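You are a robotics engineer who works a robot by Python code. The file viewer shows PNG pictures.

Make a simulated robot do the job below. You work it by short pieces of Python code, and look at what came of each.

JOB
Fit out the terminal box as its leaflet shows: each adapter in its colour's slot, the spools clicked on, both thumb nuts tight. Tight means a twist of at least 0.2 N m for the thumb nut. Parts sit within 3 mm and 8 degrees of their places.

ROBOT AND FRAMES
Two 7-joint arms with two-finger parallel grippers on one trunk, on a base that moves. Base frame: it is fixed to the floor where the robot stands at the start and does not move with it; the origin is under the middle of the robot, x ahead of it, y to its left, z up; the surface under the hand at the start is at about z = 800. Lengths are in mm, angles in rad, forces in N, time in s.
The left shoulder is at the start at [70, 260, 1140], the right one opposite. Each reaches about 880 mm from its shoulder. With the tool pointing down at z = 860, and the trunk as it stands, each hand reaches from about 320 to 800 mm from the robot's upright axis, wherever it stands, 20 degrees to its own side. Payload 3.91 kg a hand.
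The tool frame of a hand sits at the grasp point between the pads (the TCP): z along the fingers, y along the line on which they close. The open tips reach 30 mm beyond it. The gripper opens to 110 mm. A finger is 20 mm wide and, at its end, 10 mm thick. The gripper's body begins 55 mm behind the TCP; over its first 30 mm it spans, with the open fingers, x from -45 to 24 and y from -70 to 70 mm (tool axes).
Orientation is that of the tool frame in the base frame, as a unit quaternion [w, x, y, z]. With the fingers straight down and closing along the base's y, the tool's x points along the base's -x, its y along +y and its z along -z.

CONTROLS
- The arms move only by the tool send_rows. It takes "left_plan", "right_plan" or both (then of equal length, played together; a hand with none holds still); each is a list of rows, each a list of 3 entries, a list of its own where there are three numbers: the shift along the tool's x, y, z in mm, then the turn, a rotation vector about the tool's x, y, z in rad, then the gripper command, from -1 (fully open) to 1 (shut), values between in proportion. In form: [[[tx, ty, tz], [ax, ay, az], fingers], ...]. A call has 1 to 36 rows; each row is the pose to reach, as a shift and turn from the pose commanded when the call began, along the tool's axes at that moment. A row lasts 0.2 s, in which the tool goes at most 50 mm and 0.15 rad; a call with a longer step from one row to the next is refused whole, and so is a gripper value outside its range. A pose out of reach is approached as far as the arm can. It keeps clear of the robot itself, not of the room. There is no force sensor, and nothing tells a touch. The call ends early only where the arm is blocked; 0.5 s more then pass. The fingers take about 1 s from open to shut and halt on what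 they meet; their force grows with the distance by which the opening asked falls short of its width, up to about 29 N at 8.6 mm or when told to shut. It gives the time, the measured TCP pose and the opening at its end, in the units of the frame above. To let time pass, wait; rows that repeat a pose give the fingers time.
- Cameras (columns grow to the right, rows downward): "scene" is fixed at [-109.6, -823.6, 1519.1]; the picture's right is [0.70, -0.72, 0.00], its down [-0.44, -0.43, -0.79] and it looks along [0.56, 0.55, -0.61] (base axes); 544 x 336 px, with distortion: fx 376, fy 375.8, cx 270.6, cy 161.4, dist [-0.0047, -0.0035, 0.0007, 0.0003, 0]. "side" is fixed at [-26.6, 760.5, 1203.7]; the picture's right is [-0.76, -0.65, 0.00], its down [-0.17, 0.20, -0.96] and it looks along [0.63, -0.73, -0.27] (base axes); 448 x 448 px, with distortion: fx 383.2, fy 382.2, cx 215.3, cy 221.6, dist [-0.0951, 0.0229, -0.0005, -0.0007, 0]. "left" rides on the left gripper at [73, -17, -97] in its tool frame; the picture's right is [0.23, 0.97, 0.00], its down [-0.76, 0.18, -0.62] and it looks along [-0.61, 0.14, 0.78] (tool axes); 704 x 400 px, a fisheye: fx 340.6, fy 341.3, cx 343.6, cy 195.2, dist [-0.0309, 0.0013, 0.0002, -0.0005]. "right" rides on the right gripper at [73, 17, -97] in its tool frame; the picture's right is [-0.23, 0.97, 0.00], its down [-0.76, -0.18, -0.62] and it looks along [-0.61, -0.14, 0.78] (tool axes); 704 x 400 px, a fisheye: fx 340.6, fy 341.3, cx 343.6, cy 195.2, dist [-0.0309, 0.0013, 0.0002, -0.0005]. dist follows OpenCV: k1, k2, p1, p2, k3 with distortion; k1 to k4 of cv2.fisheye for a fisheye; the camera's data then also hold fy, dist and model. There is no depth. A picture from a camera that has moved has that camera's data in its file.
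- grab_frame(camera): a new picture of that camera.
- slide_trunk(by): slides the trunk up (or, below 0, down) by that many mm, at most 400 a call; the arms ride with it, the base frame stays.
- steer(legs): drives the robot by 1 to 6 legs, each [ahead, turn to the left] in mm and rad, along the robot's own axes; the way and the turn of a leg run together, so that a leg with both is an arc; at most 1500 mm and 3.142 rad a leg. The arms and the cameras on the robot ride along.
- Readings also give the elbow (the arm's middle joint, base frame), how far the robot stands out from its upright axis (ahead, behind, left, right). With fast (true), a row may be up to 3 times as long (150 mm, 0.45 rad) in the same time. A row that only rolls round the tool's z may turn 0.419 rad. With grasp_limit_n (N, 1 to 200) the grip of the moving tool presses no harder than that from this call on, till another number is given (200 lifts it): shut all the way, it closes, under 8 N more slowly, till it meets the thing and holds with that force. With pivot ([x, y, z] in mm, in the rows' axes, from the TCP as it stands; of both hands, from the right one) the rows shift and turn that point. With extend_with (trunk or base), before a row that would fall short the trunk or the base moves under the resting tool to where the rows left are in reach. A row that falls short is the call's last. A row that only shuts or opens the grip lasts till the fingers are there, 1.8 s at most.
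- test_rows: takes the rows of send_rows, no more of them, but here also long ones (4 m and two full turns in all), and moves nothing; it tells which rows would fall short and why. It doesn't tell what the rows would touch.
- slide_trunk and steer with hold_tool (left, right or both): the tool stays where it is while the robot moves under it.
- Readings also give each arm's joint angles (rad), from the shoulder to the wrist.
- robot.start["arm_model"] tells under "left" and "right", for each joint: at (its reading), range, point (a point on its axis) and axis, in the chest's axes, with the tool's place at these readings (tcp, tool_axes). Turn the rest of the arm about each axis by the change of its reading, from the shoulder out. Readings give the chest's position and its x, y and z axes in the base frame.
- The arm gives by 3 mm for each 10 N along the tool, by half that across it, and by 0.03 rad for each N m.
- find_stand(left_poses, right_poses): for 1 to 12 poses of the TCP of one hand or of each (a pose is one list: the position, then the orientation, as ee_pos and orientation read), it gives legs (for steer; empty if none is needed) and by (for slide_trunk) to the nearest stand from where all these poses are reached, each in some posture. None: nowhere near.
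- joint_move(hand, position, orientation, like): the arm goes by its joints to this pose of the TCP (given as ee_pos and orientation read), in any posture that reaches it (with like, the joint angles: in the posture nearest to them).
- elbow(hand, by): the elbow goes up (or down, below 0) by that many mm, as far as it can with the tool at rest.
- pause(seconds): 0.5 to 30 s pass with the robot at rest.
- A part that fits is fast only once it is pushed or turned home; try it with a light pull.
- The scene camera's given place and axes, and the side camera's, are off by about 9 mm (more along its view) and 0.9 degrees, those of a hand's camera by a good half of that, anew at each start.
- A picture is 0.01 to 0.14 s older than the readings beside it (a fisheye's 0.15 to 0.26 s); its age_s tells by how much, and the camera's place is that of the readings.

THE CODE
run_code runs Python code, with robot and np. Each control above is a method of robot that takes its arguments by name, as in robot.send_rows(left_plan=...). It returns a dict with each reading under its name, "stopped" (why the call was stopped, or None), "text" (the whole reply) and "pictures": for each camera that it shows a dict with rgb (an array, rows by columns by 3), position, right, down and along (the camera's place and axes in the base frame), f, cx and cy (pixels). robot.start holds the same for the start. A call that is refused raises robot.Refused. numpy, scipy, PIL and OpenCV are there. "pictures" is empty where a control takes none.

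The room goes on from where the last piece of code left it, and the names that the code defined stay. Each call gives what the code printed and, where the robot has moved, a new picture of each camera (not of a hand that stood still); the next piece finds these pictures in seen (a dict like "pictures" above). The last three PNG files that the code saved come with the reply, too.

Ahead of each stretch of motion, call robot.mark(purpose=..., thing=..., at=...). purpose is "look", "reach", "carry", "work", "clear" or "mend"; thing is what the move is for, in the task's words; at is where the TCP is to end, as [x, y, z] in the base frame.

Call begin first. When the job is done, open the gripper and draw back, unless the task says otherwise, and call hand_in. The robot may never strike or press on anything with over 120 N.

Request:
begin()

```text
The code runs in /workdir/runs/start0.
clock: 0.0
left_ee_pos: [557.7, 25.5, 1127.3]
left_orientation: [0.0, 0.0, 1.0, 0.0]
left_width: 110.0
left_joint angles: [2.251, -0.112, -2.011, 1.11, -1.459, 0.827, 2.683]
left_elbow: [365.8, 187.6, 1366.9]
right_ee_pos: [477.8, -416.9, 1152.2]
right_orientation: [0.0, 0.0, 1.0, 0.0]
right_width: 110.3
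right_joint angles: [-0.41, 2.548, 0.464, 1.703, -1.23, 0.827, 2.299]
right_elbow: [224.1, -459.7, 1423.5]
trunk travel left (down, up): [-650.0, 290.0]
robot x, y, heading: [3.3, 1.7, -0.003]
stands out: [610.0, 284.0, 323.0, 542.0]
chest position: [-0.2, -0.0, 1140.2]
chest axes: [[1.0, 0.0, -0.0002], [0.0, 1.0, 0.0002], [0.0002, -0.0002, 1.0]]
at 0 s; pictures: scene, right, left, side
```

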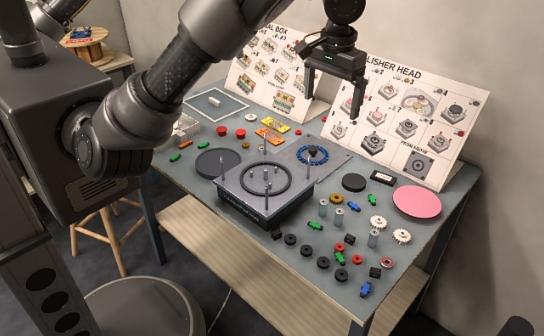

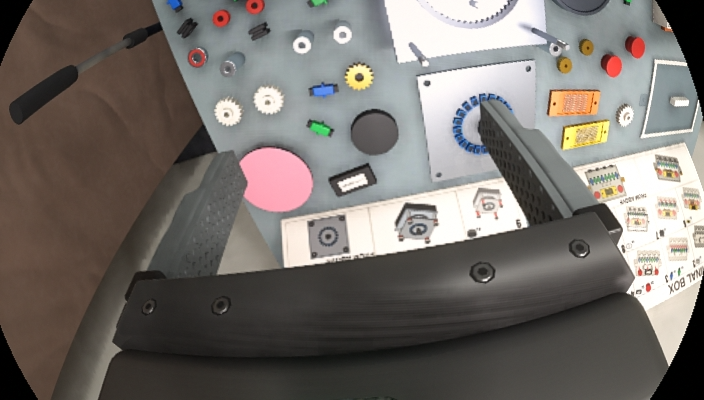

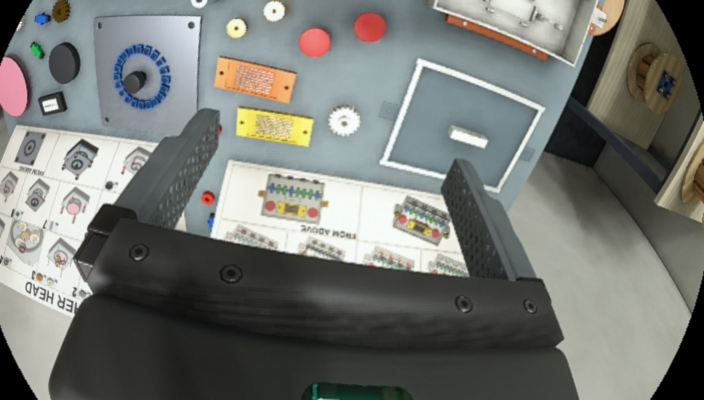

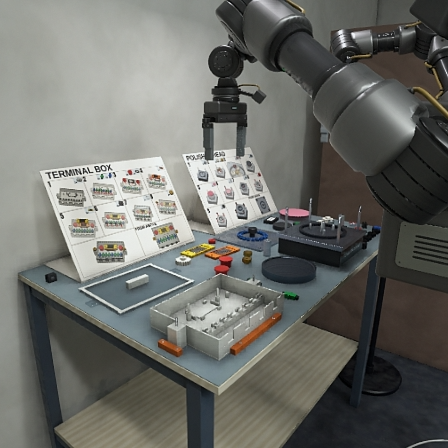

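```python
import cv2, os, json
from PIL import Image
print(robot.start.keys())
P=robot.start['pictures']
for k,v in P.items():
    print(k,{a:(b if a!='rgb' else b.shape) for a,b in v.items()})
def save(name,rgb,box=None,s=3):
    if box is not None:
        x0,y0,x1,y1=box; rgb=rgb[y0:y1,x0:x1]
    im=cv2.resize(rgb,None,fx=s,fy=s,interpolation=cv2.INTER_CUBIC)
    Image.fromarray(im).save(name)
save('a.png',P['side']['rgb'],(20,140,320,390),4)
save('b.png',P['scene']['rgb'],(150,10,400,230),5)
save('c.png',P['left']['rgb'],None,2)
print(robot.start['arm_model'])
print(os.getcwd(),os.listdir('.'))
```

```text
dict_keys(['stopped', 'text', 'clock', 'left_ee_pos', 'left_orientation', 'left_width', 'left_joint angles', 'left_elbow', 'right_ee_pos', 'right_orientation', 'right_width', 'right_joint angles', 'right_elbow', 'trunk travel left (down, up)', 'robot x, y, heading', 'stands out', 'chest position', 'chest axes', 'pictures', 'arm_model'])
scene {'position': array([-109.6, -823.6, 1519.1]), 'right': array([ 0.6987, -0.7155,  0.    ]), 'down': array([-0.4396, -0.4293, -0.7889]), 'along': array([ 0.5644,  0.5512, -0.6145]), 'f': 376.0, 'cx': 270.6, 'cy': 161.4, 'fy': 375.8, 'dist': array([-0.0047, -0.0035,  0.0007,  0.0003,  0.    ]), 'model': 'radial', 'age_s': 0.02, 'rgb': (336, 544, 3)}
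right {'position': array([ 404.1, -399.3, 1248.5]), 'right': array([2.285e-01, 9.735e-01, 2.000e-04]), 'down': array([ 0.7604, -0.1786,  0.6244]), 'along': array([ 0.6079, -0.1426, -0.7811]), 'f': 340.6, 'cx': 343.6, 'cy': 195.2, 'fy': 341.3, 'dist': array([-0.0309,  0.0013,  0.0002, -0.0005]), 'model': 'fisheye', 'age_s': 0.17, 'rgb': (400, 704, 3)}
left {'position': array([ 484.4,    8.2, 1225.1]), 'right': array([-0.2287,  0.9735, -0.0014]), 'down': array([0.7613, 0.1797, 0.623 ]), 'along': array([ 0.6067,  0.1413, -0.7822]), 'f': 340.6, 'cx': 343.6, 'cy': 195.2, 'fy': 341.3, 'dist': array([-0.0309,  0.0013,  0.0002, -0.0005]), 'model': 'fisheye', 'age_s': 0.228, 'rgb': (400, 704, 3)}
side {'position': array([ -26.6,  760.5, 1203.7]), 'right': array([-0.7605, -0.6494,  0.    ]), 'down': array([-0.1736,  0.2033, -0.9636]), 'along': array([ 0.6257, -0.7328, -0.2673]), 'f': 383.2, 'cx': 215.3, 'cy': 221.6, 'fy': 382.2, 'dist': array([-0.0951,  0.0229, -0.0005, -0.0007,  0.    ]), 'model': 'radial', 'age_s': 0.049, 'rgb': (448, 448, 3)}
{'left': {'at': [2.25217, -0.11135, -2.0101, 1.10968, -1.45997, 0.82659, 2.68257], 'range': [[-1.15192, 2.96706], [-0.40143, 2.56563], [-2.56563, 2.56563], [0.03491, 2.51327], [-1.46608, 1.46608], [-2.00713, 2.00713], [-3.00197, 3.00197]], 'point': [[69.8, 188.0, 0.1], [69.8, 260.4, 0.0], [157.4, 247.8, 71.1], [367.7, 190.5, 224.7], [505.7, 1.4, 230.4], [556.9, 26.6, 177.9], [556.9, 26.6, 122.9]], 'axis': [[0.0, -1.0, 0.0002], [-0.63, 0.0001, 0.7766], [-0.7718, 0.111, -0.6261], [0.6068, 0.4226, -0.6732], [-0.6067, -0.3008, -0.7358], [-0.4432, 0.8964, -0.0011], [-0.0007, 0.0008, 1.0]], 'slides': [False, False, False, False, False, False, False], 'tcp': [557.0, 26.5, -12.1], 'tool_axes': [[-1.0, -0.0002, -0.0007], [-0.0002, 1.0, -0.0008], [0.0007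, -0.0008, -1.0]]}, 'right': {'at': [-0.40998, 2.54783, 0.46443, 1.70362, -1.22993, 0.82798, 2.29825], 'range': [[-1.15192, 2.96706], [-0.40143, 2.56563], [-2.56563, 2.56563], [0.03491, 2.51327], [-1.46608, 1.46608], [-2.00713, 2.00713], [-3.00197, 3.00197]], 'point': [[69.8, -187.6, 0.1], [69.8, -259.9, 0.1], [107.3, -323.4, 86.4], [223.3, -460.1, 283.9], [438.7, -373.2, 254.3], [476.6, -415.9, 201.9], [476.6, -415.9, 146.9]], 'axis': [[0.0, -1.0, 0.0002], [-0.9172, 0.0001, 0.3984], [0.3303, -0.5593, 0.7603], [-0.2115, 0.7412, 0.6371], [0.4492, -0.5052, 0.7369], [0.7474, 0.6644, -0.0001], [0.0002, -0.0005, -1.0]], 'slides': [False, False, False, False, False, False, False], 'tcp': [476.7, -415.9, 11.9], 'tool_axes': [[-1.0, 0.0009, -0.0002], [0.0009, 1.0, -0.0005], [0.0002, -0.0005, -1.0]]}}
/workdir/runs/start0 ['now.json', '.link', '.new', 'a.png', '.mark', 'c.png', '.shown', 'printed.txt', 'pics', 'b.png']
at 0 s; pictures: a.png, b.png, c.png
```

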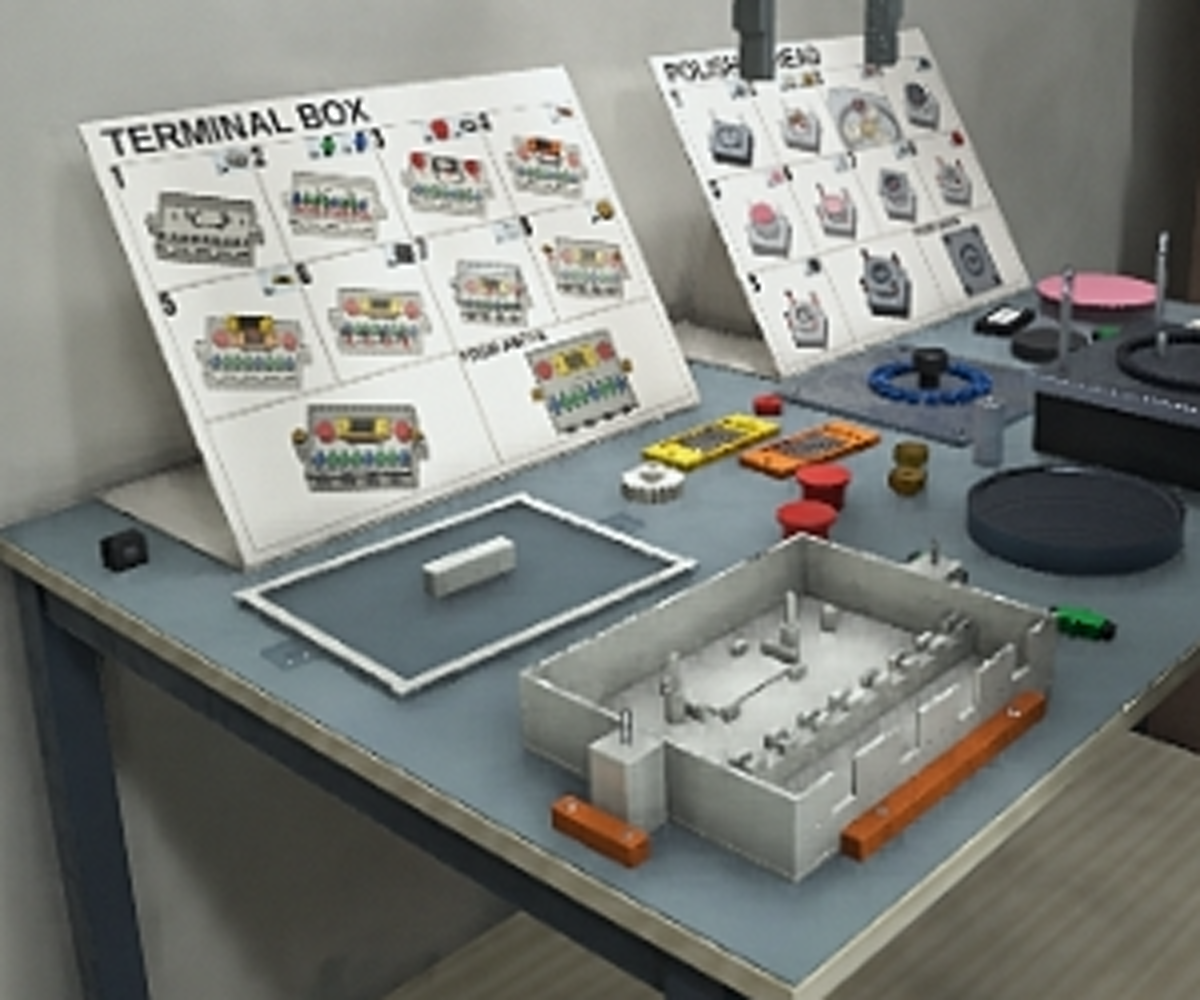

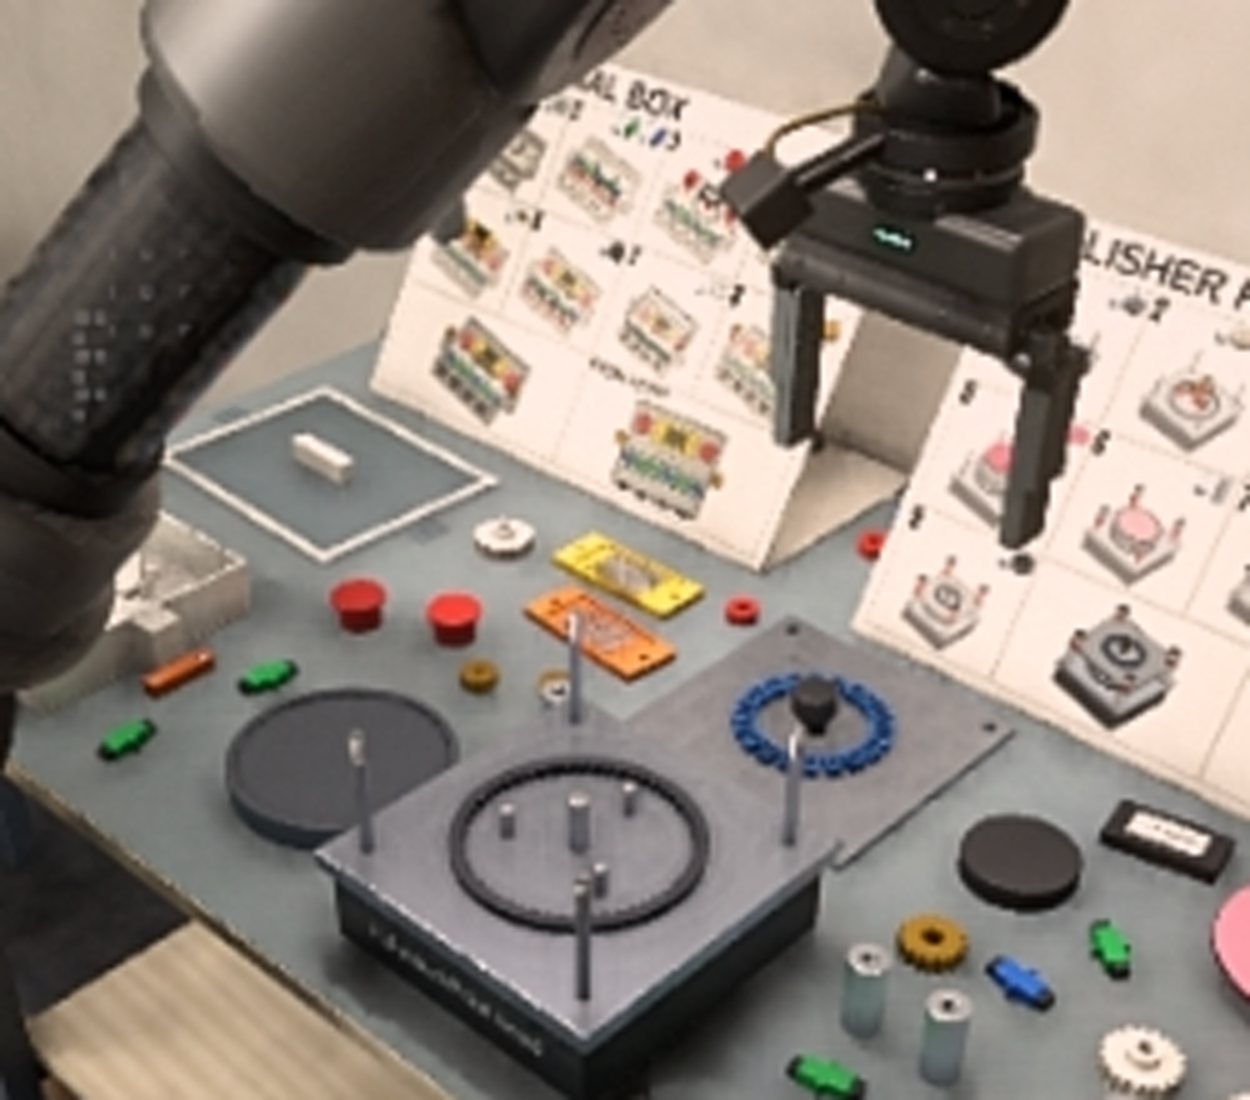

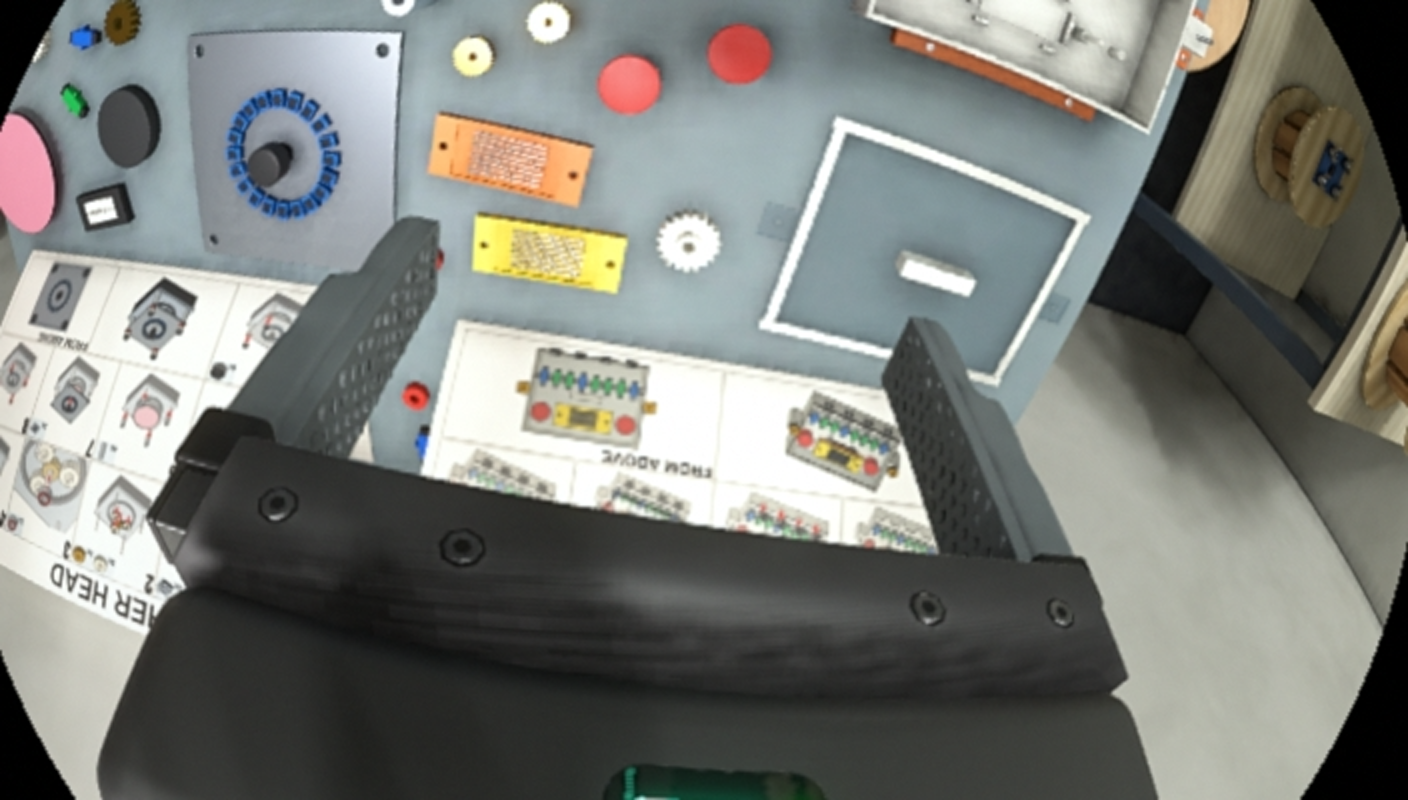

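```python
from scipy.spatial.transform import Rotation as Rot
def camR(c): return np.array([c['right'],c['down'],c['along']],float)
def proj(c,X):
    X=np.asarray(X,float); sh=X.shape[:-1]; X=X.reshape(-1,3)
    p=(X-np.asarray(c['position']))@camR(c).T
    d=np.asarray(c['dist'])
    if c['model']=='fisheye':
        r=np.hypot(p[:,0],p[:,1]); th=np.arctan2(r,p[:,2])
        td=th*(1+d[0]*th**2+d[1]*th**4+d[2]*th**6+d[3]*th**8)
        s=td/np.maximum(r,1e-9); x=p[:,0]*s; y=p[:,1]*s
    else:
        x0=p[:,0]/p[:,2]; y0=p[:,1]/p[:,2]; r2=x0*x0+y0*y0
        k=1+d[0]*r2+d[1]*r2*r2+d[4]*r2**3
        x=x0*k+2*d[2]*x0*y0+d[3]*(r2+2*x0*x0); y=y0*k+d[2]*(r2+2*y0*y0)+2*d[3]*x0*y0
        x=np.where(p[:,2]>0,x,1e3)
    return np.stack([c['f']*x+c['cx'],c['fy']*y+c['cy']],-1).reshape(*sh,2)
def ray(c,uv):
    uv=np.asarray(uv,float).reshape(-1,2); d=np.asarray(c['dist'],float)
    x=(uv[:,0]-c['cx'])/c['f']; y=(uv[:,1]-c['cy'])/c['fy']
    if c['model']=='fisheye':
        td=np.hypot(x,y); th=td.copy()
        for i in range(30):
            th=td/(1+d[0]*th**2+d[1]*th**4+d[2]*th**6+d[3]*th**8)
        s=np.sin(th)/np.maximum(td,1e-9); v=np.stack([x*s,y*s,np.cos(th)],-1)
    else:
        K=np.array([[c['f'],0,c['cx']],[0,c['fy'],c['cy']],[0,0,1]])
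        u=cv2.undistortPoints(uv.reshape(-1,1,2),K,d).reshape(-1,2)
        v=np.c_[u,np.ones(len(u))]; v/=np.linalg.norm(v,axis=1,keepdims=True)
    return v@np.linalg.inv(camR(c)).T
def onz(c,uv,z):
    r=ray(c,uv); p=np.asarray(c['position']); t=(z-p[2])/r[:,2]
    o=p+r*t[:,None]
    return o[0] if len(o)==1 else o
def tri(obs):
    A=np.zeros((3,3)); b=np.zeros(3)
    for c,uv in obs:
        r=ray(c,uv)[0]; r/=np.linalg.norm(r); M=np.eye(3)-np.outer(r,r); A+=M; b+=M@np.asarray(c['position'])
    X=np.linalg.solve(A,b)
    return X,[np.round(proj(c,X)-np.array(uv),1) for c,uv in obs]
def ortho(c,x0,x1,y0,y1,z,s=2,grid=50,name=None):
    # up = +x, left = +y
    H=int((x1-x0)*s); W=int((y1-y0)*s)
    xs=x1-(np.arange(H)+.5)/s; ys=y1-(np.arange(W)+.5)/s
    G=np.stack([np.repeat(xs[:,None],W,1),np.repeat(ys[None],H,0),np.full((H,W),z)],-1)
    uv=proj(c,G).astype(np.float32)
    im=cv2.remap(c['rgb'],uv[...,0],uv[...,1],cv2.INTER_CUBIC)
    if grid:
        im=im.copy()
        for x in np.arange(np.ceil(x0/grid)*grid,x1+1e-6,grid):
            for y in np.arange(np.ceil(y0/grid)*grid,y1+1e-6,grid):
                cv2.drawMarker(im,(int((y1-y)*s),int((x1-x)*s)),(255,0,255),cv2.MARKER_CROSS,5,1)
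            cv2.putText(im,'%d'%x,(2,int((x1-x)*s)+4),0,0.4,(255,0,255),1)
        for y in np.arange(np.ceil(y0/grid)*grid,y1+1e-6,grid):
            cv2.putText(im,'%d'%y,(int((y1-y)*s)-12,H-4),0,0.4,(255,0,255),1)
    if name: Image.fromarray(im).save(name)
    return im
S,D,L,R_=P['scene'],P['side'],P['left'],P['right']
# lid corners
print(tri([(L,(420,60)),(D,(20+694/4,140+566/4)),(S,(150+325/5,10+557/5))]))
print(tri([(L,(382,163)),(D,(20+522/4,140+496/4)),(S,(150+497/5,10+482/5))]))
print(tri([(L,(499,191)),(D,(20+236/4,140+598/4)),(S,(150+327/5,10+388/5))]))
# leaflet corners
print(tri([(L,(230,160)),(D,(20+700/4,140+405/4)),(S,(150+765/5,10+568/5))]))
print(tri([(D,(20+246/4,140+568/4)),(S,(150+371/5,10+386/5))]))
ortho(S,250,850,-700,500,800,1.1,50,'a.png');ortho(D,250,850,-300,500,800,1.5,50,'b.png');ortho(R_,250,850,-750,200,800,1.4,50,'c.png');
```

```text
(array([578.24731425, 129.32580457, 803.41365184]), [array([-0.6,  2.6]), array([1.6, 1.4]), array([-0.3, -0.8])])
(array([744.6035165 , 125.94989892, 801.83853444]), [array([-1.1,  2.4]), array([1.7, 2.5]), array([-0.3, -1.4])])
(array([750.72915506, 342.7305394 , 800.68865309]), [array([-1. ,  3.3]), array([2.1, 2.6]), array([-0.7, -0.9])])
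(array([ 792.62790307, -102.80538887,  800.57776063]), [array([-1.4,  3. ]), array([1.2, 1.9]), array([-0.4, -1. ])])
(array([783.4908423 , 318.16220244, 802.47799425]), [array([1.3, 2.3]), array([ 0.3, -1.5])])
at 0 s; pictures: a.png, b.png, c.png
```

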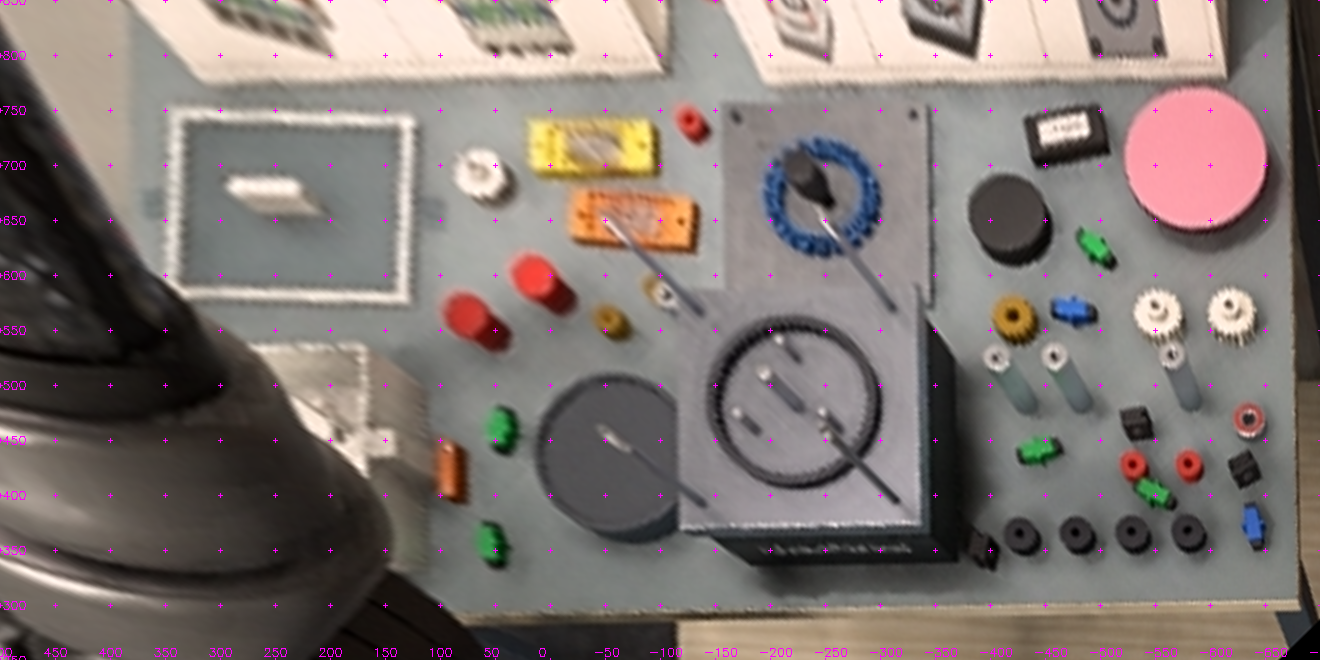

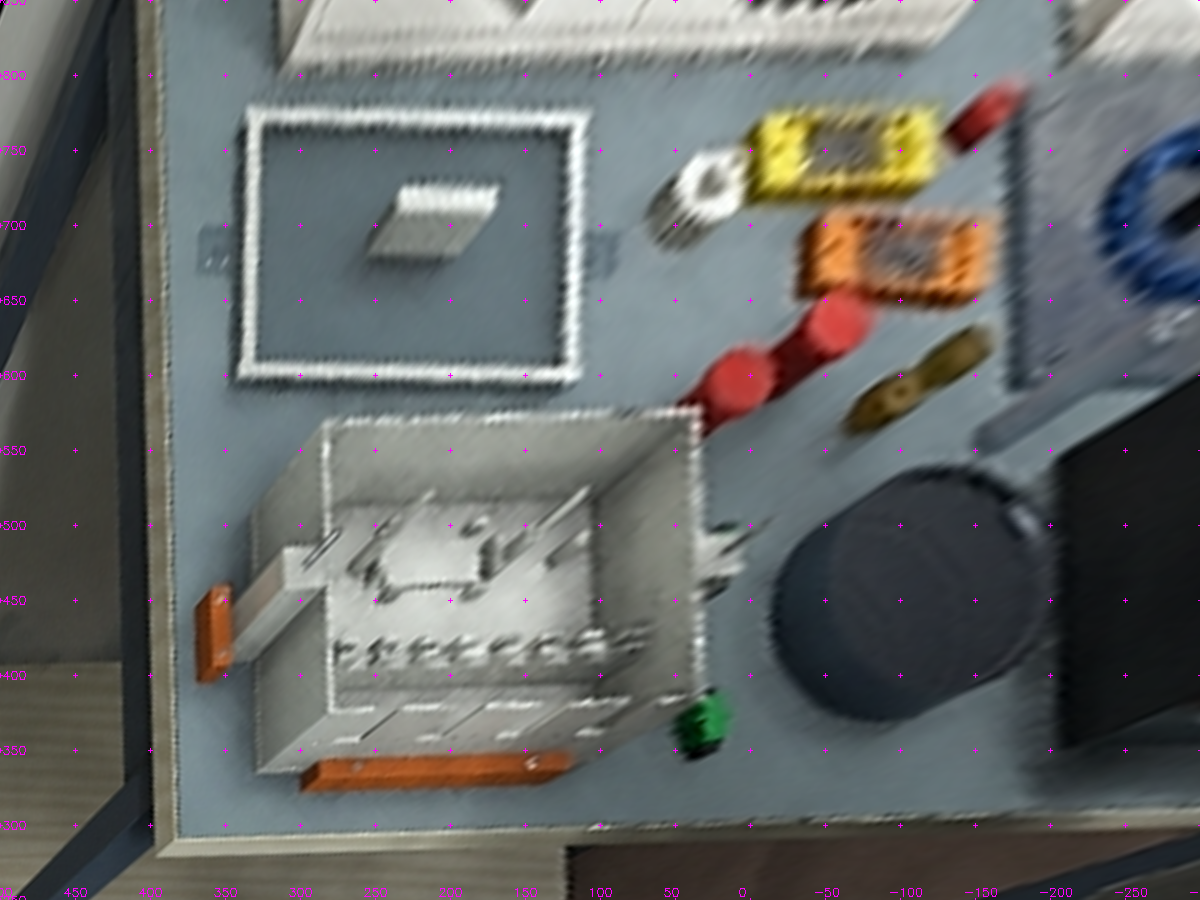

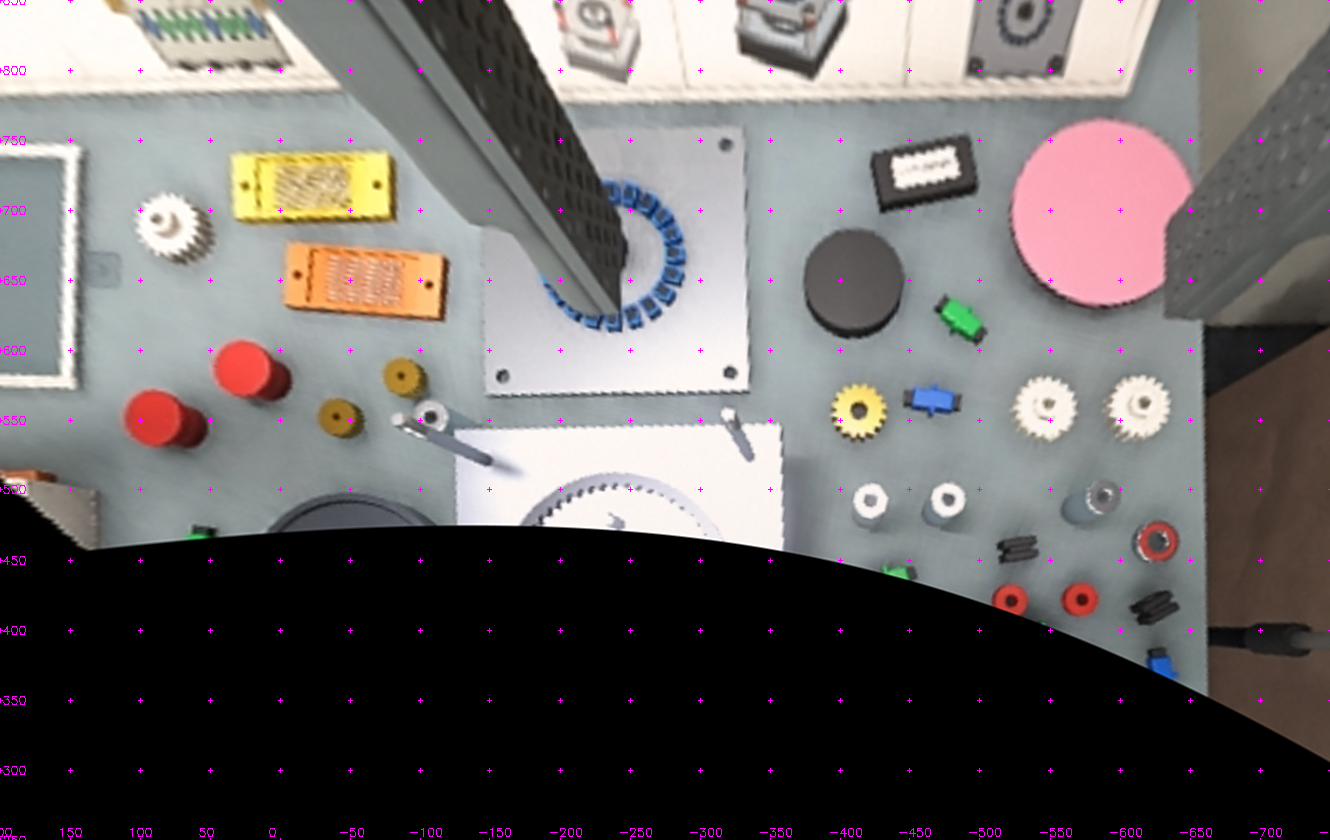

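```python
def plane_view(c,O,U,V,w,h,s=3,name=None):
    us=(np.arange(int(w*s))+.5)/s; vs=(np.arange(int(h*s))+.5)/s
    G=np.asarray(O)+us[None,:,None]*np.asarray(U)+vs[:,None,None]*np.asarray(V)
    uv=proj(c,G).astype(np.float32)
    im=cv2.remap(c['rgb'],uv[...,0],uv[...,1],cv2.INTER_CUBIC)
    if name: Image.fromarray(im).save(name)
    return im
def ony(c,uv,y):
    r=ray(c,uv)[0]; p=c['position']; return p+r*(y-p[1])/r[1]
print(ony(D,(20+80/4,140+123/4),315),ony(D,(20+562/4,140+66/4),-105),ony(D,(20+246/4,140+568/4),315),ony(D,(20+700/4,140+405/4),-105))
def avg(cam,n=8):
    ims=[]
    for i in range(n):
        r=robot.grab_frame(camera=cam); c=r['pictures'][cam]; ims.append(c['rgb'].astype(np.float32))
    c=dict(c); c['rgb']=np.clip(np.mean(ims,0)+.5,0,255).astype(np.uint8); c['sd']=float(np.std(ims,0).mean()); return c,r
Dm,r=avg('side',4); print(Dm['sd'],r['text'])
a=np.radians(60)
V=-np.array([np.cos(a),0,np.sin(a)])
plane_view(Dm,np.array([800,330,800])-V*310,[0,-1,0],V,460,320,3,'a.png');
plane_view(L,np.array([790,330,800])-V*310,[0,-1,0],V,460,320,3,'b.png');
plane_view(R_,np.array([790,330,800])-V*310,[0,-1,0],V,460,320,3,'c.png');
```

```text
[ 951.84936961  315.         1070.62938408] [ 954.79408193 -105.         1072.11211354] [794.37951973 315.         804.30891586] [ 800.13472788 -105.          804.99163897]
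0.6039290428161621 taken
at 0 s; pictures: a.png, b.png, c.png
```

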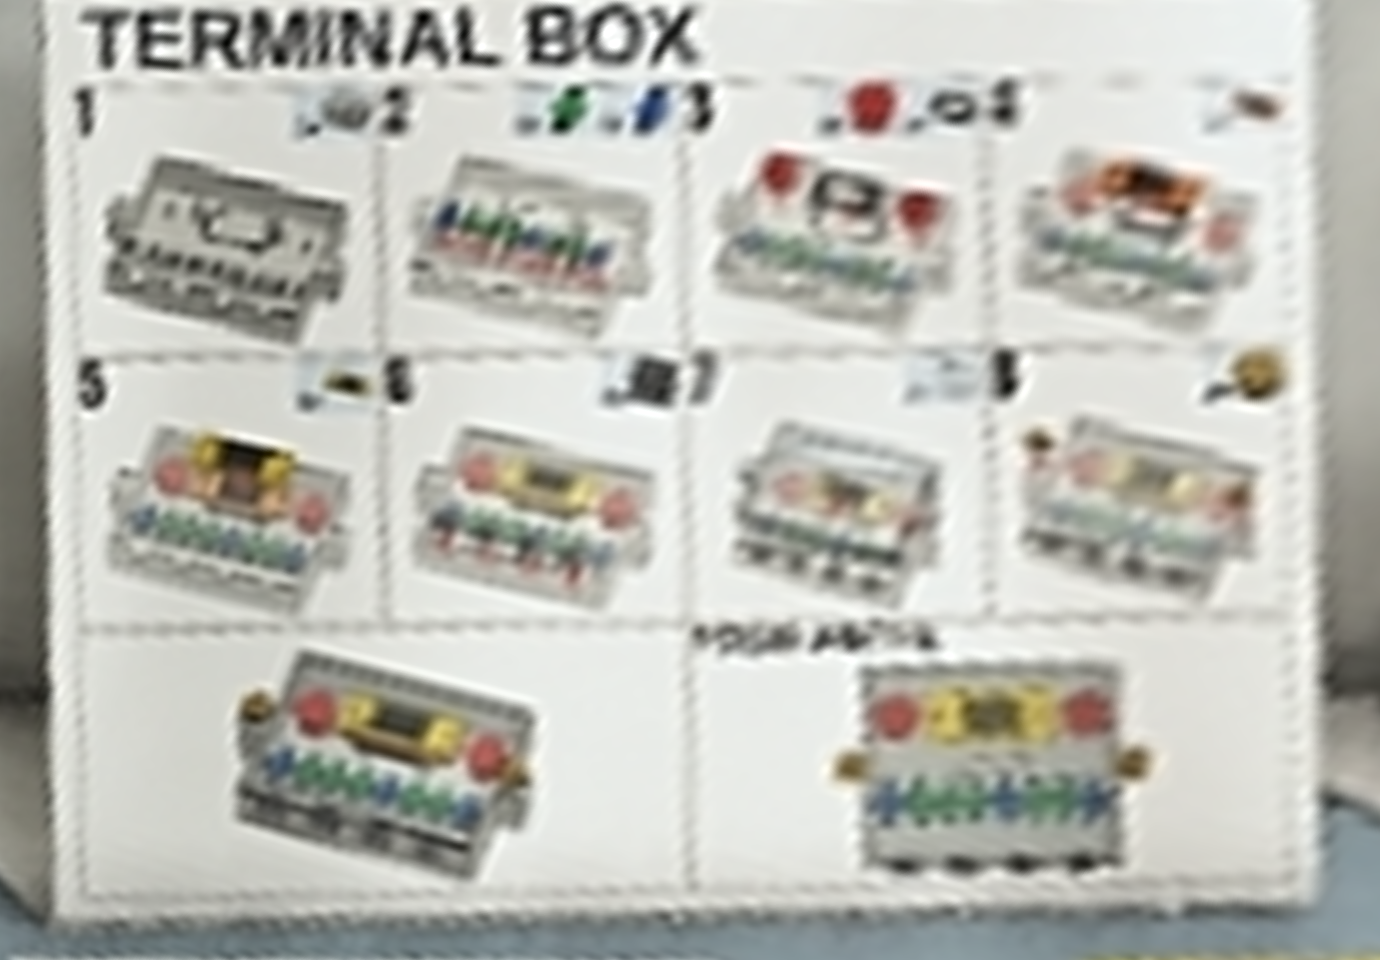

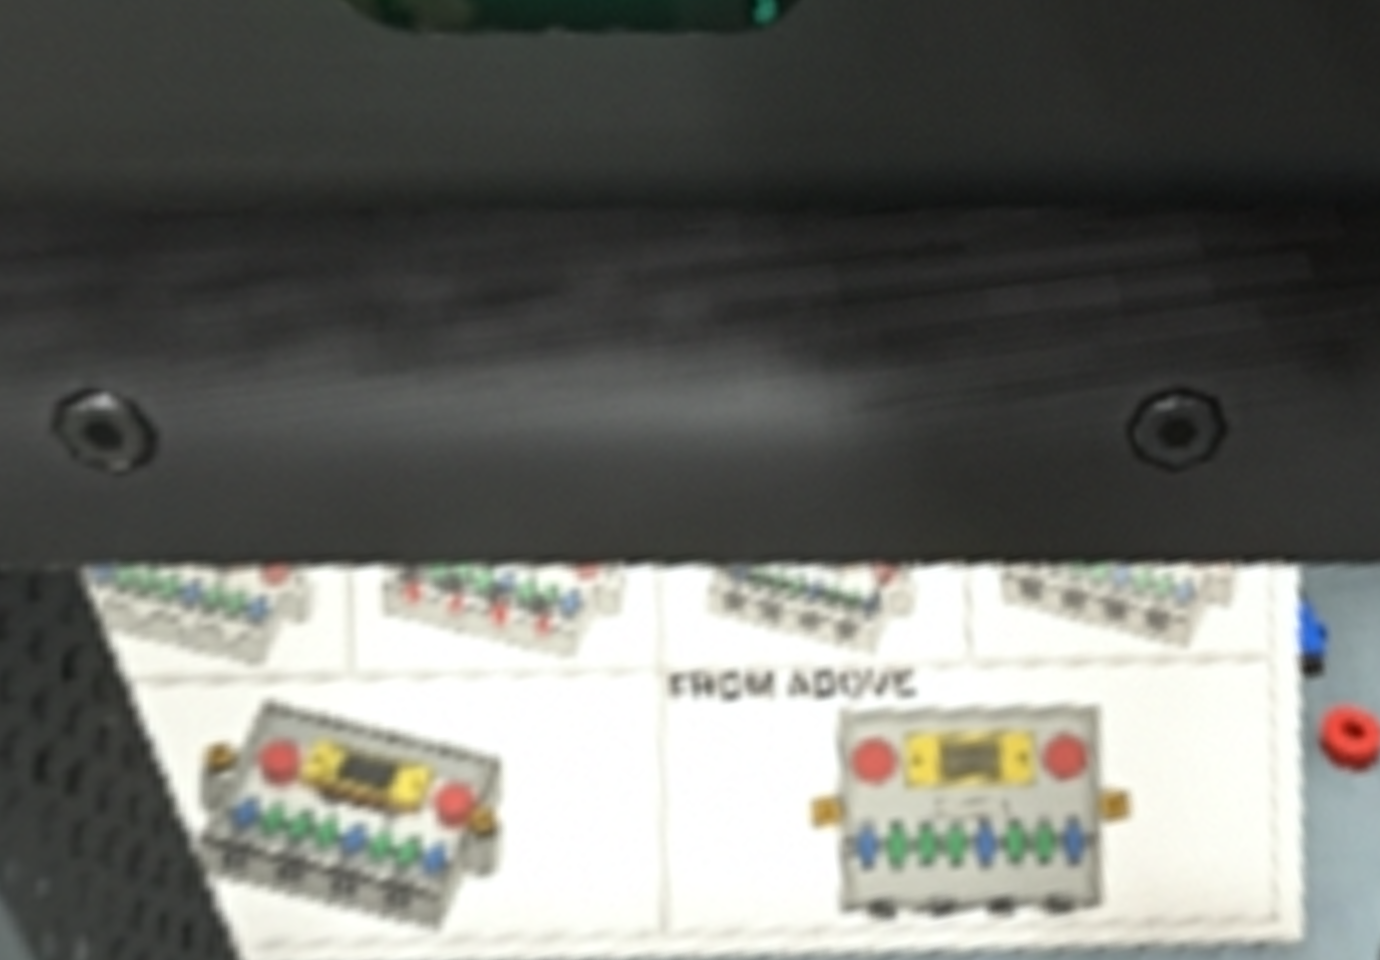

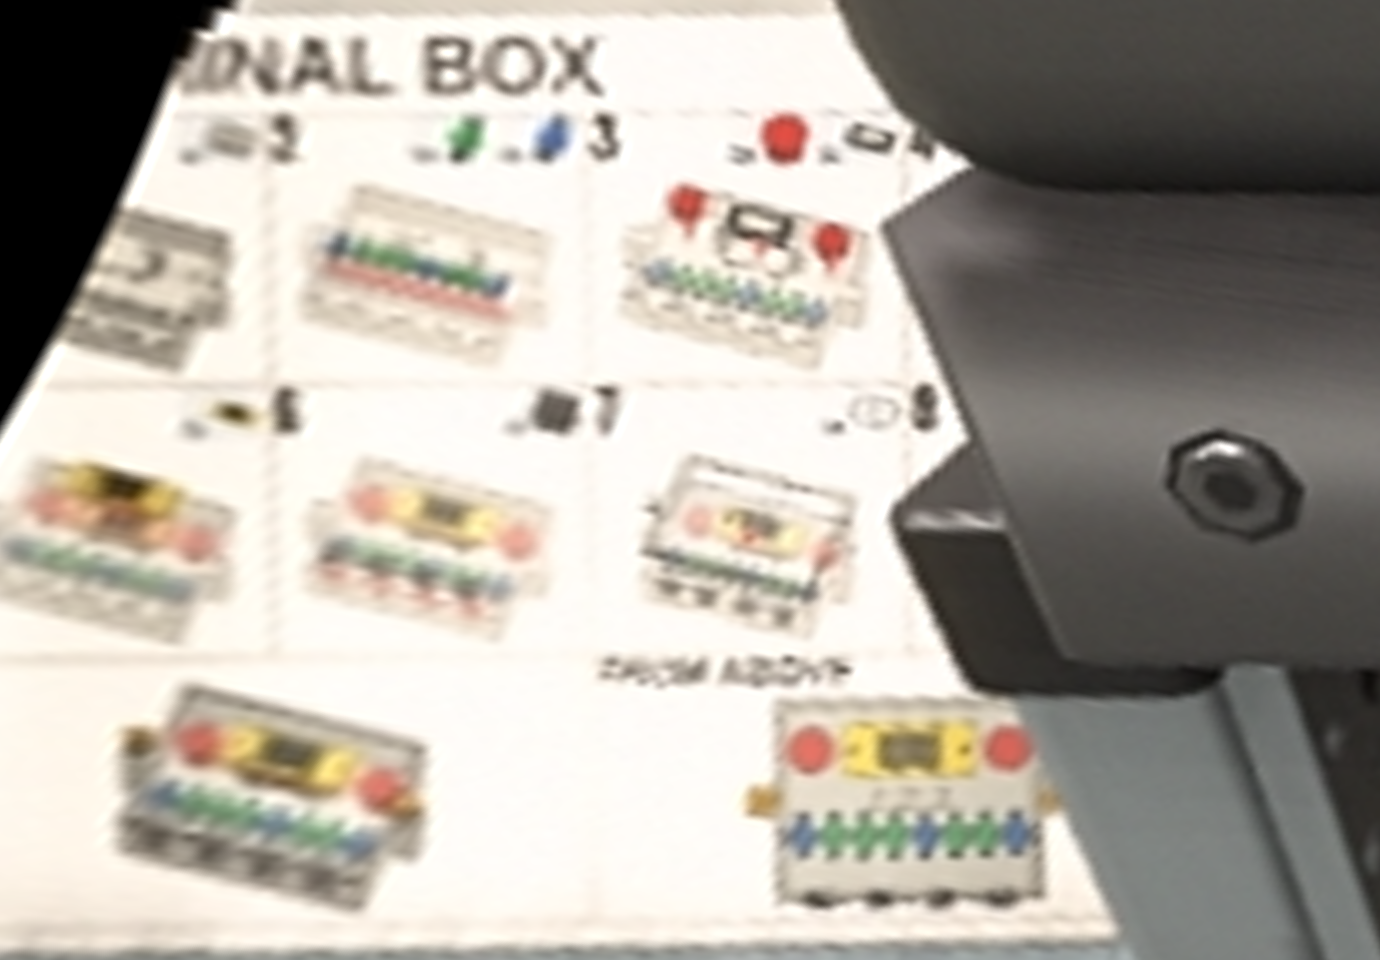

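```python
from scipy.spatial.transform import Slerp
from scipy.optimize import least_squares
st=robot.start
print({k:st[k] for k in st if k not in('pictures','arm_model','text')})
RD=np.array([[-1,0,0],[0,1,0],[0,0,-1.]])
def Rz(a): return Rot.from_euler('z',a,degrees=True).as_matrix()
def Ry(a): return Rot.from_euler('y',a,degrees=True).as_matrix()
def Rx(a): return Rot.from_euler('x',a,degrees=True).as_matrix()
def ori(yaw=0,pitch=0,roll=0): # pitch>0: fingers lean forward (along the yawed x)
    return Rz(yaw)@Ry(-pitch)@Rx(roll)@RD
def q2R(q): return Rot.from_quat([q[1],q[2],q[3],q[0]]).as_matrix()
def R2q(R):
    q=Rot.from_matrix(R).as_quat(); return [q[3],q[0],q[1],q[2]]
CMD={h:[np.array(st[h+'_ee_pos'],float),q2R(st[h+'_orientation']),-1.0] for h in('left','right')}
def row(h,p,R,g):
    p0,R0,_=CMD[h]
    return [[float(v) for v in R0.T@(np.asarray(p,float)-p0)],[float(v) for v in Rot.from_matrix(R0.T@R).as_rotvec()],float(g)]
def test(h,poses):
    rows=[row(h,p,R,-1) for p,R in poses]
    try:
        r=robot.test_rows(**{h+'_plan':rows}); return r['text']
    except robot.Refused as e: return 'REFUSED '+str(e)
for h,p,o in [('right',(390,140,900),ori(0)),('right',(390,320,860),ori(0)),('right',(390,320,860),ori(90)),('right',(390,320,860),ori(-90)),('right',(372,-638,835),ori(0)),('right',(725,-465,835),ori(0)),('left',(830,370,835),ori(0)),('left',(880,-130,835),ori(0)),('right',(880,-130,835),ori(0)),('right',(880,-130,835),ori(0,30)),('left',(355,52,835),ori(0)),('left',(355,52,835),ori(90)),('left',(355,52,835),ori(-90)),('left',(717,-35,835),ori(90))]:
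    print(h,p,np.round(R2q(o),2),test(h,[(p,o)]))
```

```text
{'stopped': None, 'clock': 0.0, 'left_ee_pos': [557.7, 25.5, 1127.3], 'left_orientation': [0.0, 0.0, 1.0, 0.0], 'left_width': 110.0, 'left_joint angles': [2.251, -0.112, -2.011, 1.11, -1.459, 0.827, 2.683], 'left_elbow': [365.8, 187.6, 1366.9], 'right_ee_pos': [477.8, -416.9, 1152.2], 'right_orientation': [0.0, 0.0, 1.0, 0.0], 'right_width': 110.3, 'right_joint angles': [-0.41, 2.548, 0.464, 1.703, -1.23, 0.827, 2.299], 'right_elbow': [224.1, -459.7, 1423.5], 'trunk travel left (down, up)': [-650.0, 290.0], 'robot x, y, heading': [3.3, 1.7, -0.003], 'stands out': [610.0, 284.0, 323.0, 542.0], 'chest position': [-0.2, -0.0, 1140.2], 'chest axes': [[1.0, 0.0, -0.0002], [0.0, 1.0, 0.0002], [0.0002, -0.0002, 1.0]]}
right (390, 140, 900) [0. 0. 1. 0.] right hand would fall short: row 1 (row 1: joint 2, 5, 7 at its end (1 is at the shoulder); short by 411.0 mm and 0.0 rad; another posture of the arm reaches the last pose; with extend_with the robot looks for a place from which the rows are in reach)
right (390, 320, 860) [0. 0. 1. 0.] right hand would fall short: row 1 (row 1: joint 2, 5, 7 at its end (1 is at the shoulder); short by 591.0 mm and 0.0 rad; no clear posture reaches the last pose from here; with extend_with the robot looks for a place from which the rows are in reach)
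right (390, 320, 860) [ 0.   -0.71  0.71  0.  ] right hand would fall short: row 1 (row 1: joint 2, 5 at its end (1 is at the shoulder); short by 591.0 mm and 1.169 rad; no clear posture reaches the last pose from here; with extend_with the robot looks for a place from which the rows are in reach)
right (390, 320, 860) [0.   0.71 0.71 0.  ] right hand would fall short: row 1 (row 1: joint 5, 7 at its end (1 is at the shoulder); short by 665.0 mm and 1.309 rad; no clear posture reaches the last pose from here; with extend_with the robot looks for a place from which the rows are in reach)
right (372, -638, 835) [0. 0. 1. 0.] every row is in reach
right (725, -465, 835) [0. 0. 1. 0.] right hand would fall short: row 1 (row 1: joint 1, 2 at its end (1 is at the shoulder); short by 163.0 mm and 0.0 rad; the last pose is in reach with the trunk moved by -50.0 mm; with extend_with the robot looks for a place from which the rows are in reach)
left (830, 370, 835) [0. 0. 1. 0.] left hand would fall short: row 1 (row 1: joint 3 at its end (1 is at the shoulder); short by 247.0 mm and 0.0 rad; no clear posture reaches the last pose from here; it does with the base 200.0 mm ahead and 0.0 to the left; with extend_with the robot looks for a place from which the rows are in reach)
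left (880, -130, 835) [0. 0. 1. 0.] left hand would fall short: row 1 (row 1: the arm would meet the robot's body; short by 367.0 mm and 0.0 rad; no clear posture reaches the last pose from here; it does with the base 450.0 mm ahead and 0.0 to the left; with extend_with the robot looks for a place from which the rows are in reach)
right (880, -130, 835) [0. 0. 1. 0.] right hand would fall short: row 1 (row 1: joint 2, 5 at its end (1 is at the shoulder); short by 462.0 mm and 0.0 rad; no clear posture reaches the last pose from here; it does with the base 200.0 mm ahead and 0.0 to the left; with extend_with the robot looks for a place from which the rows are in reach)
right (880, -130, 835) [0.26 0.   0.97 0.  ] right hand would fall short: row 1 (row 1: joint 1, 2, 5 at its end (1 is at the shoulder); short by 375.0 mm and 0.332 rad; no clear posture reaches the last pose from here; it does with the base 100.0 mm ahead and 0.0 to the left and the trunk moved by -150.0; with extend_with the robot looks for a place from which the rows are in reach)
left (355, 52, 835) [0. 0. 1. 0.] left hand would fall short: row 1 (row 1: joint 5, 7 at its end (1 is at the shoulder); short by 273.0 mm and 0.0 rad; another posture of the arm reaches the last pose; with extend_with the robot looks for a place from which the rows are in reach)
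left (355, 52, 835) [ 0.   -0.71  0.71  0.  ] left hand would fall short: row 1 (row 1: joint 5, 7 at its end (1 is at the shoulder); short by 319.0 mm and 1.414 rad; another posture of the arm reaches the last pose; with extend_with the robot looks for a place from which the rows are in reach)
left (355, 52, 835) [0.   0.71 0.71 0.  ] every row is in reach
left (717, -35, 835) [ 0.   -0.71  0.71  0.  ] left hand would fall short: row 1 (row 1: joint 5, 7 at its end (1 is at the shoulder); short by 236.0 mm and 1.1 rad; no clear posture reaches the last pose from here; it does with the base 100.0 mm ahead and 0.0 to the left; it does with the tool turned by [0.0, -0.524, 0.0] rad about the base axes; with extend_with the robot looks for a place from which the rows are in reach)
at 0 s; pictures: scene, side
```

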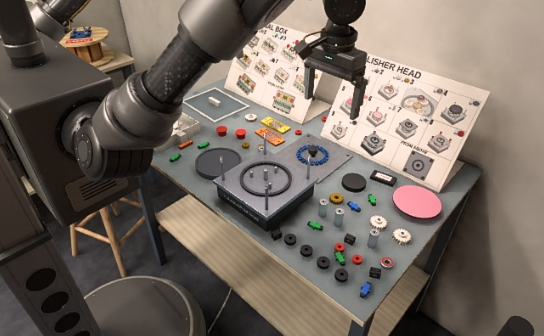

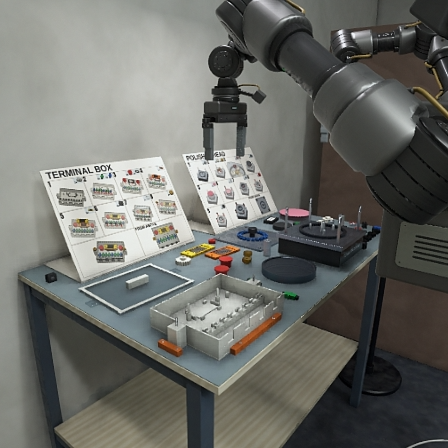

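```python
AM=st['arm_model']
def rotv(ax,a):
    K=np.array([[0,-ax[2],ax[1]],[ax[2],0,-ax[0]],[-ax[1],ax[0],0]]); return np.eye(3)+np.sin(a)*K+(1-np.cos(a))*K@K
AX={h:np.array(AM[h]['axis'])/np.linalg.norm(AM[h]['axis'],axis=1,keepdims=True) for h in AM}
PT={h:np.array(AM[h]['point']) for h in AM}
RNG={h:np.array(AM[h]['range']) for h in AM}
def fk(h,q,stand=(0,0,0,1140.2),full=False):
    R=Rz(stand[2]); t=np.array([stand[0],stand[1],stand[3]],float); pts=[];axs=[]
    for i in range(7):
        pts.append(R@PT[h][i]+t); axs.append(R@AX[h][i])
        Ri=rotv(AX[h][i],q[i]-AM[h]['at'][i]); t=t+R@(PT[h][i]-Ri@PT[h][i]); R=R@Ri
    p=R@np.array(AM[h]['tcp'])+t; Rt=R@np.array(AM[h]['tool_axes']).T
    return (p,Rt,np.array(pts),np.array(axs)) if full else (p,Rt)
def ik(h,p,R,q0,stand=(0,0,0,1140.2),it=80,marg=0.03,center=0.0):
    q=np.array(q0,float); lo=RNG[h][:,0]+marg; hi=RNG[h][:,1]-marg
    for k in range(it):
        pp,RR,pts,axs=fk(h,q,stand,True)
        e=np.r_[(np.asarray(p)-pp)/300,Rot.from_matrix(R@RR.T).as_rotvec()]
        if np.linalg.norm(e)<1e-4 and (center==0 or k>it*0.6): break
        J=np.c_[np.cross(axs,pp-pts)/300,axs].T
        free=np.ones(7,bool)
        for _ in range(3):
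            Jf=J*free; Ji=Jf.T@np.linalg.inv(Jf@Jf.T+1e-3*np.eye(6)); dq=Ji@e
            if center and k<it*0.6:
                m=(lo+hi)/2; u=(q-m)/((hi-lo)/2); dq=dq+((np.eye(7)-Ji@Jf)@(-center*u**5))*free
            bad=((q+dq<lo)&(q<=lo+1e-9))|((q+dq>hi)&(q>=hi-1e-9))
            if not (bad&free).any(): break
            free&=~bad
        n=np.abs(dq).max()
        if n>0.3: dq*=0.3/n
        q=np.clip(q+dq,lo,hi)
    pp,RR=fk(h,q,stand)
    return q,np.linalg.norm(pp-p),np.linalg.norm(Rot.from_matrix(R@RR.T).as_rotvec())
rng=np.random.default_rng(0)
def sols(h,p,R,stand=(0,0,0,1140.2),n=20,center=0.3):
    out=[]
    for i in range(n):
        q,ep,er=ik(h,p,R,rng.uniform(RNG[h][:,0],RNG[h][:,1]),stand,center=center)
        if ep<1 and er<0.01:
            if all(np.abs(q-o).max()>0.4 for o in out): out.append(q)
    return out
def margin(h,q): return np.minimum(q-RNG[h][:,0],RNG[h][:,1]-q).min()
np.set_printoptions(precision=2,suppress=True,linewidth=170)
for h in AM:
    print(h,np.linalg.norm(np.diff(PT[h],axis=0),axis=1))
    p,R,pts,axs=fk(h,np.zeros(7),full=True); print(pts,axs,p,R)
for h,p,o in [('left',(390,230,840),ori(0)),('left',(390,230,840),ori(90)),('left',(390,230,840),ori(-90)),('left',(390,230,840),ori(180))]:
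    print(h,p,np.round(R2q(o),2))
    for q in sols(h,p,o): print('   ',q,round(margin(h,q),2),fk(h,q,full=True)[2][3])
save('a.png',S['rgb'],(0,100,300,336),4); save('b.png',D['rgb'],(150,200,448,448),4)
```

```text
left [ 72.4  113.52 266.65 234.17  77.54  55.  ]
[[  69.8   188.   1140.3 ]
 [  69.73  260.4  1140.34]
 [  69.78  260.38 1026.82]
 [ 100.85  260.31  761.98]
 [  69.85  260.26  529.87]
 [  69.85  260.29  452.33]
 [  69.88  260.21  397.33]] [[ 0. -1.  0.]
 [ 1. -0.  0.]
 [-0.  0.  1.]
 [-0. -1.  0.]
 [ 1. -0.  0.]
 [-0. -1.  0.]
 [-0.  0.  1.]] [ 69.91 260.18 262.33] [[-1.  0.  0.]
 [ 0.  1. -0.]
 [-0. -0. -1.]]
right [ 72.3  113.52 266.74 234.15  77.49  55.  ]
[[  69.8  -187.6  1140.3 ]
 [  69.81 -259.9  1140.3 ]
 [  69.85 -259.92 1026.78]
 [ 100.9  -259.95  761.86]
 [  69.92 -260.01  529.77]
 [  69.96 -259.99  452.27]
 [  70.   -260.01  397.28]] [[ 0. -1.  0.]
 [-1.  0. -0.]
 [ 0. -0. -1.]
 [ 0. -1.  0.]
 [-1. -0. -0.]
 [ 0. -1.  0.]
 [ 0. -0. -1.]] [  70.11 -259.96  262.28] [[-1.  0.  0.]
 [ 0.  1. -0.]
 [-0. -0. -1.]]
left (390, 230, 840) [0. 0. 1. 0.]
left (390, 230, 840) [ 0.   -0.71  0.71  0.  ]
left (390, 230, 840) [0.   0.71 0.71 0.  ]
    [ 1.78  0.58 -2.04  2.31 -1.19 -0.1   1.67] 0.2 [ 396.22  446.09 1195.55]
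left (390, 230, 840) [ 0.  1. -0.  0.]
    [ 1.78  0.58 -2.04  2.31 -1.19 -0.1   0.1 ] 0.2 [ 396.22  446.1  1195.55]
at 0 s; pictures: a.png, b.png
```

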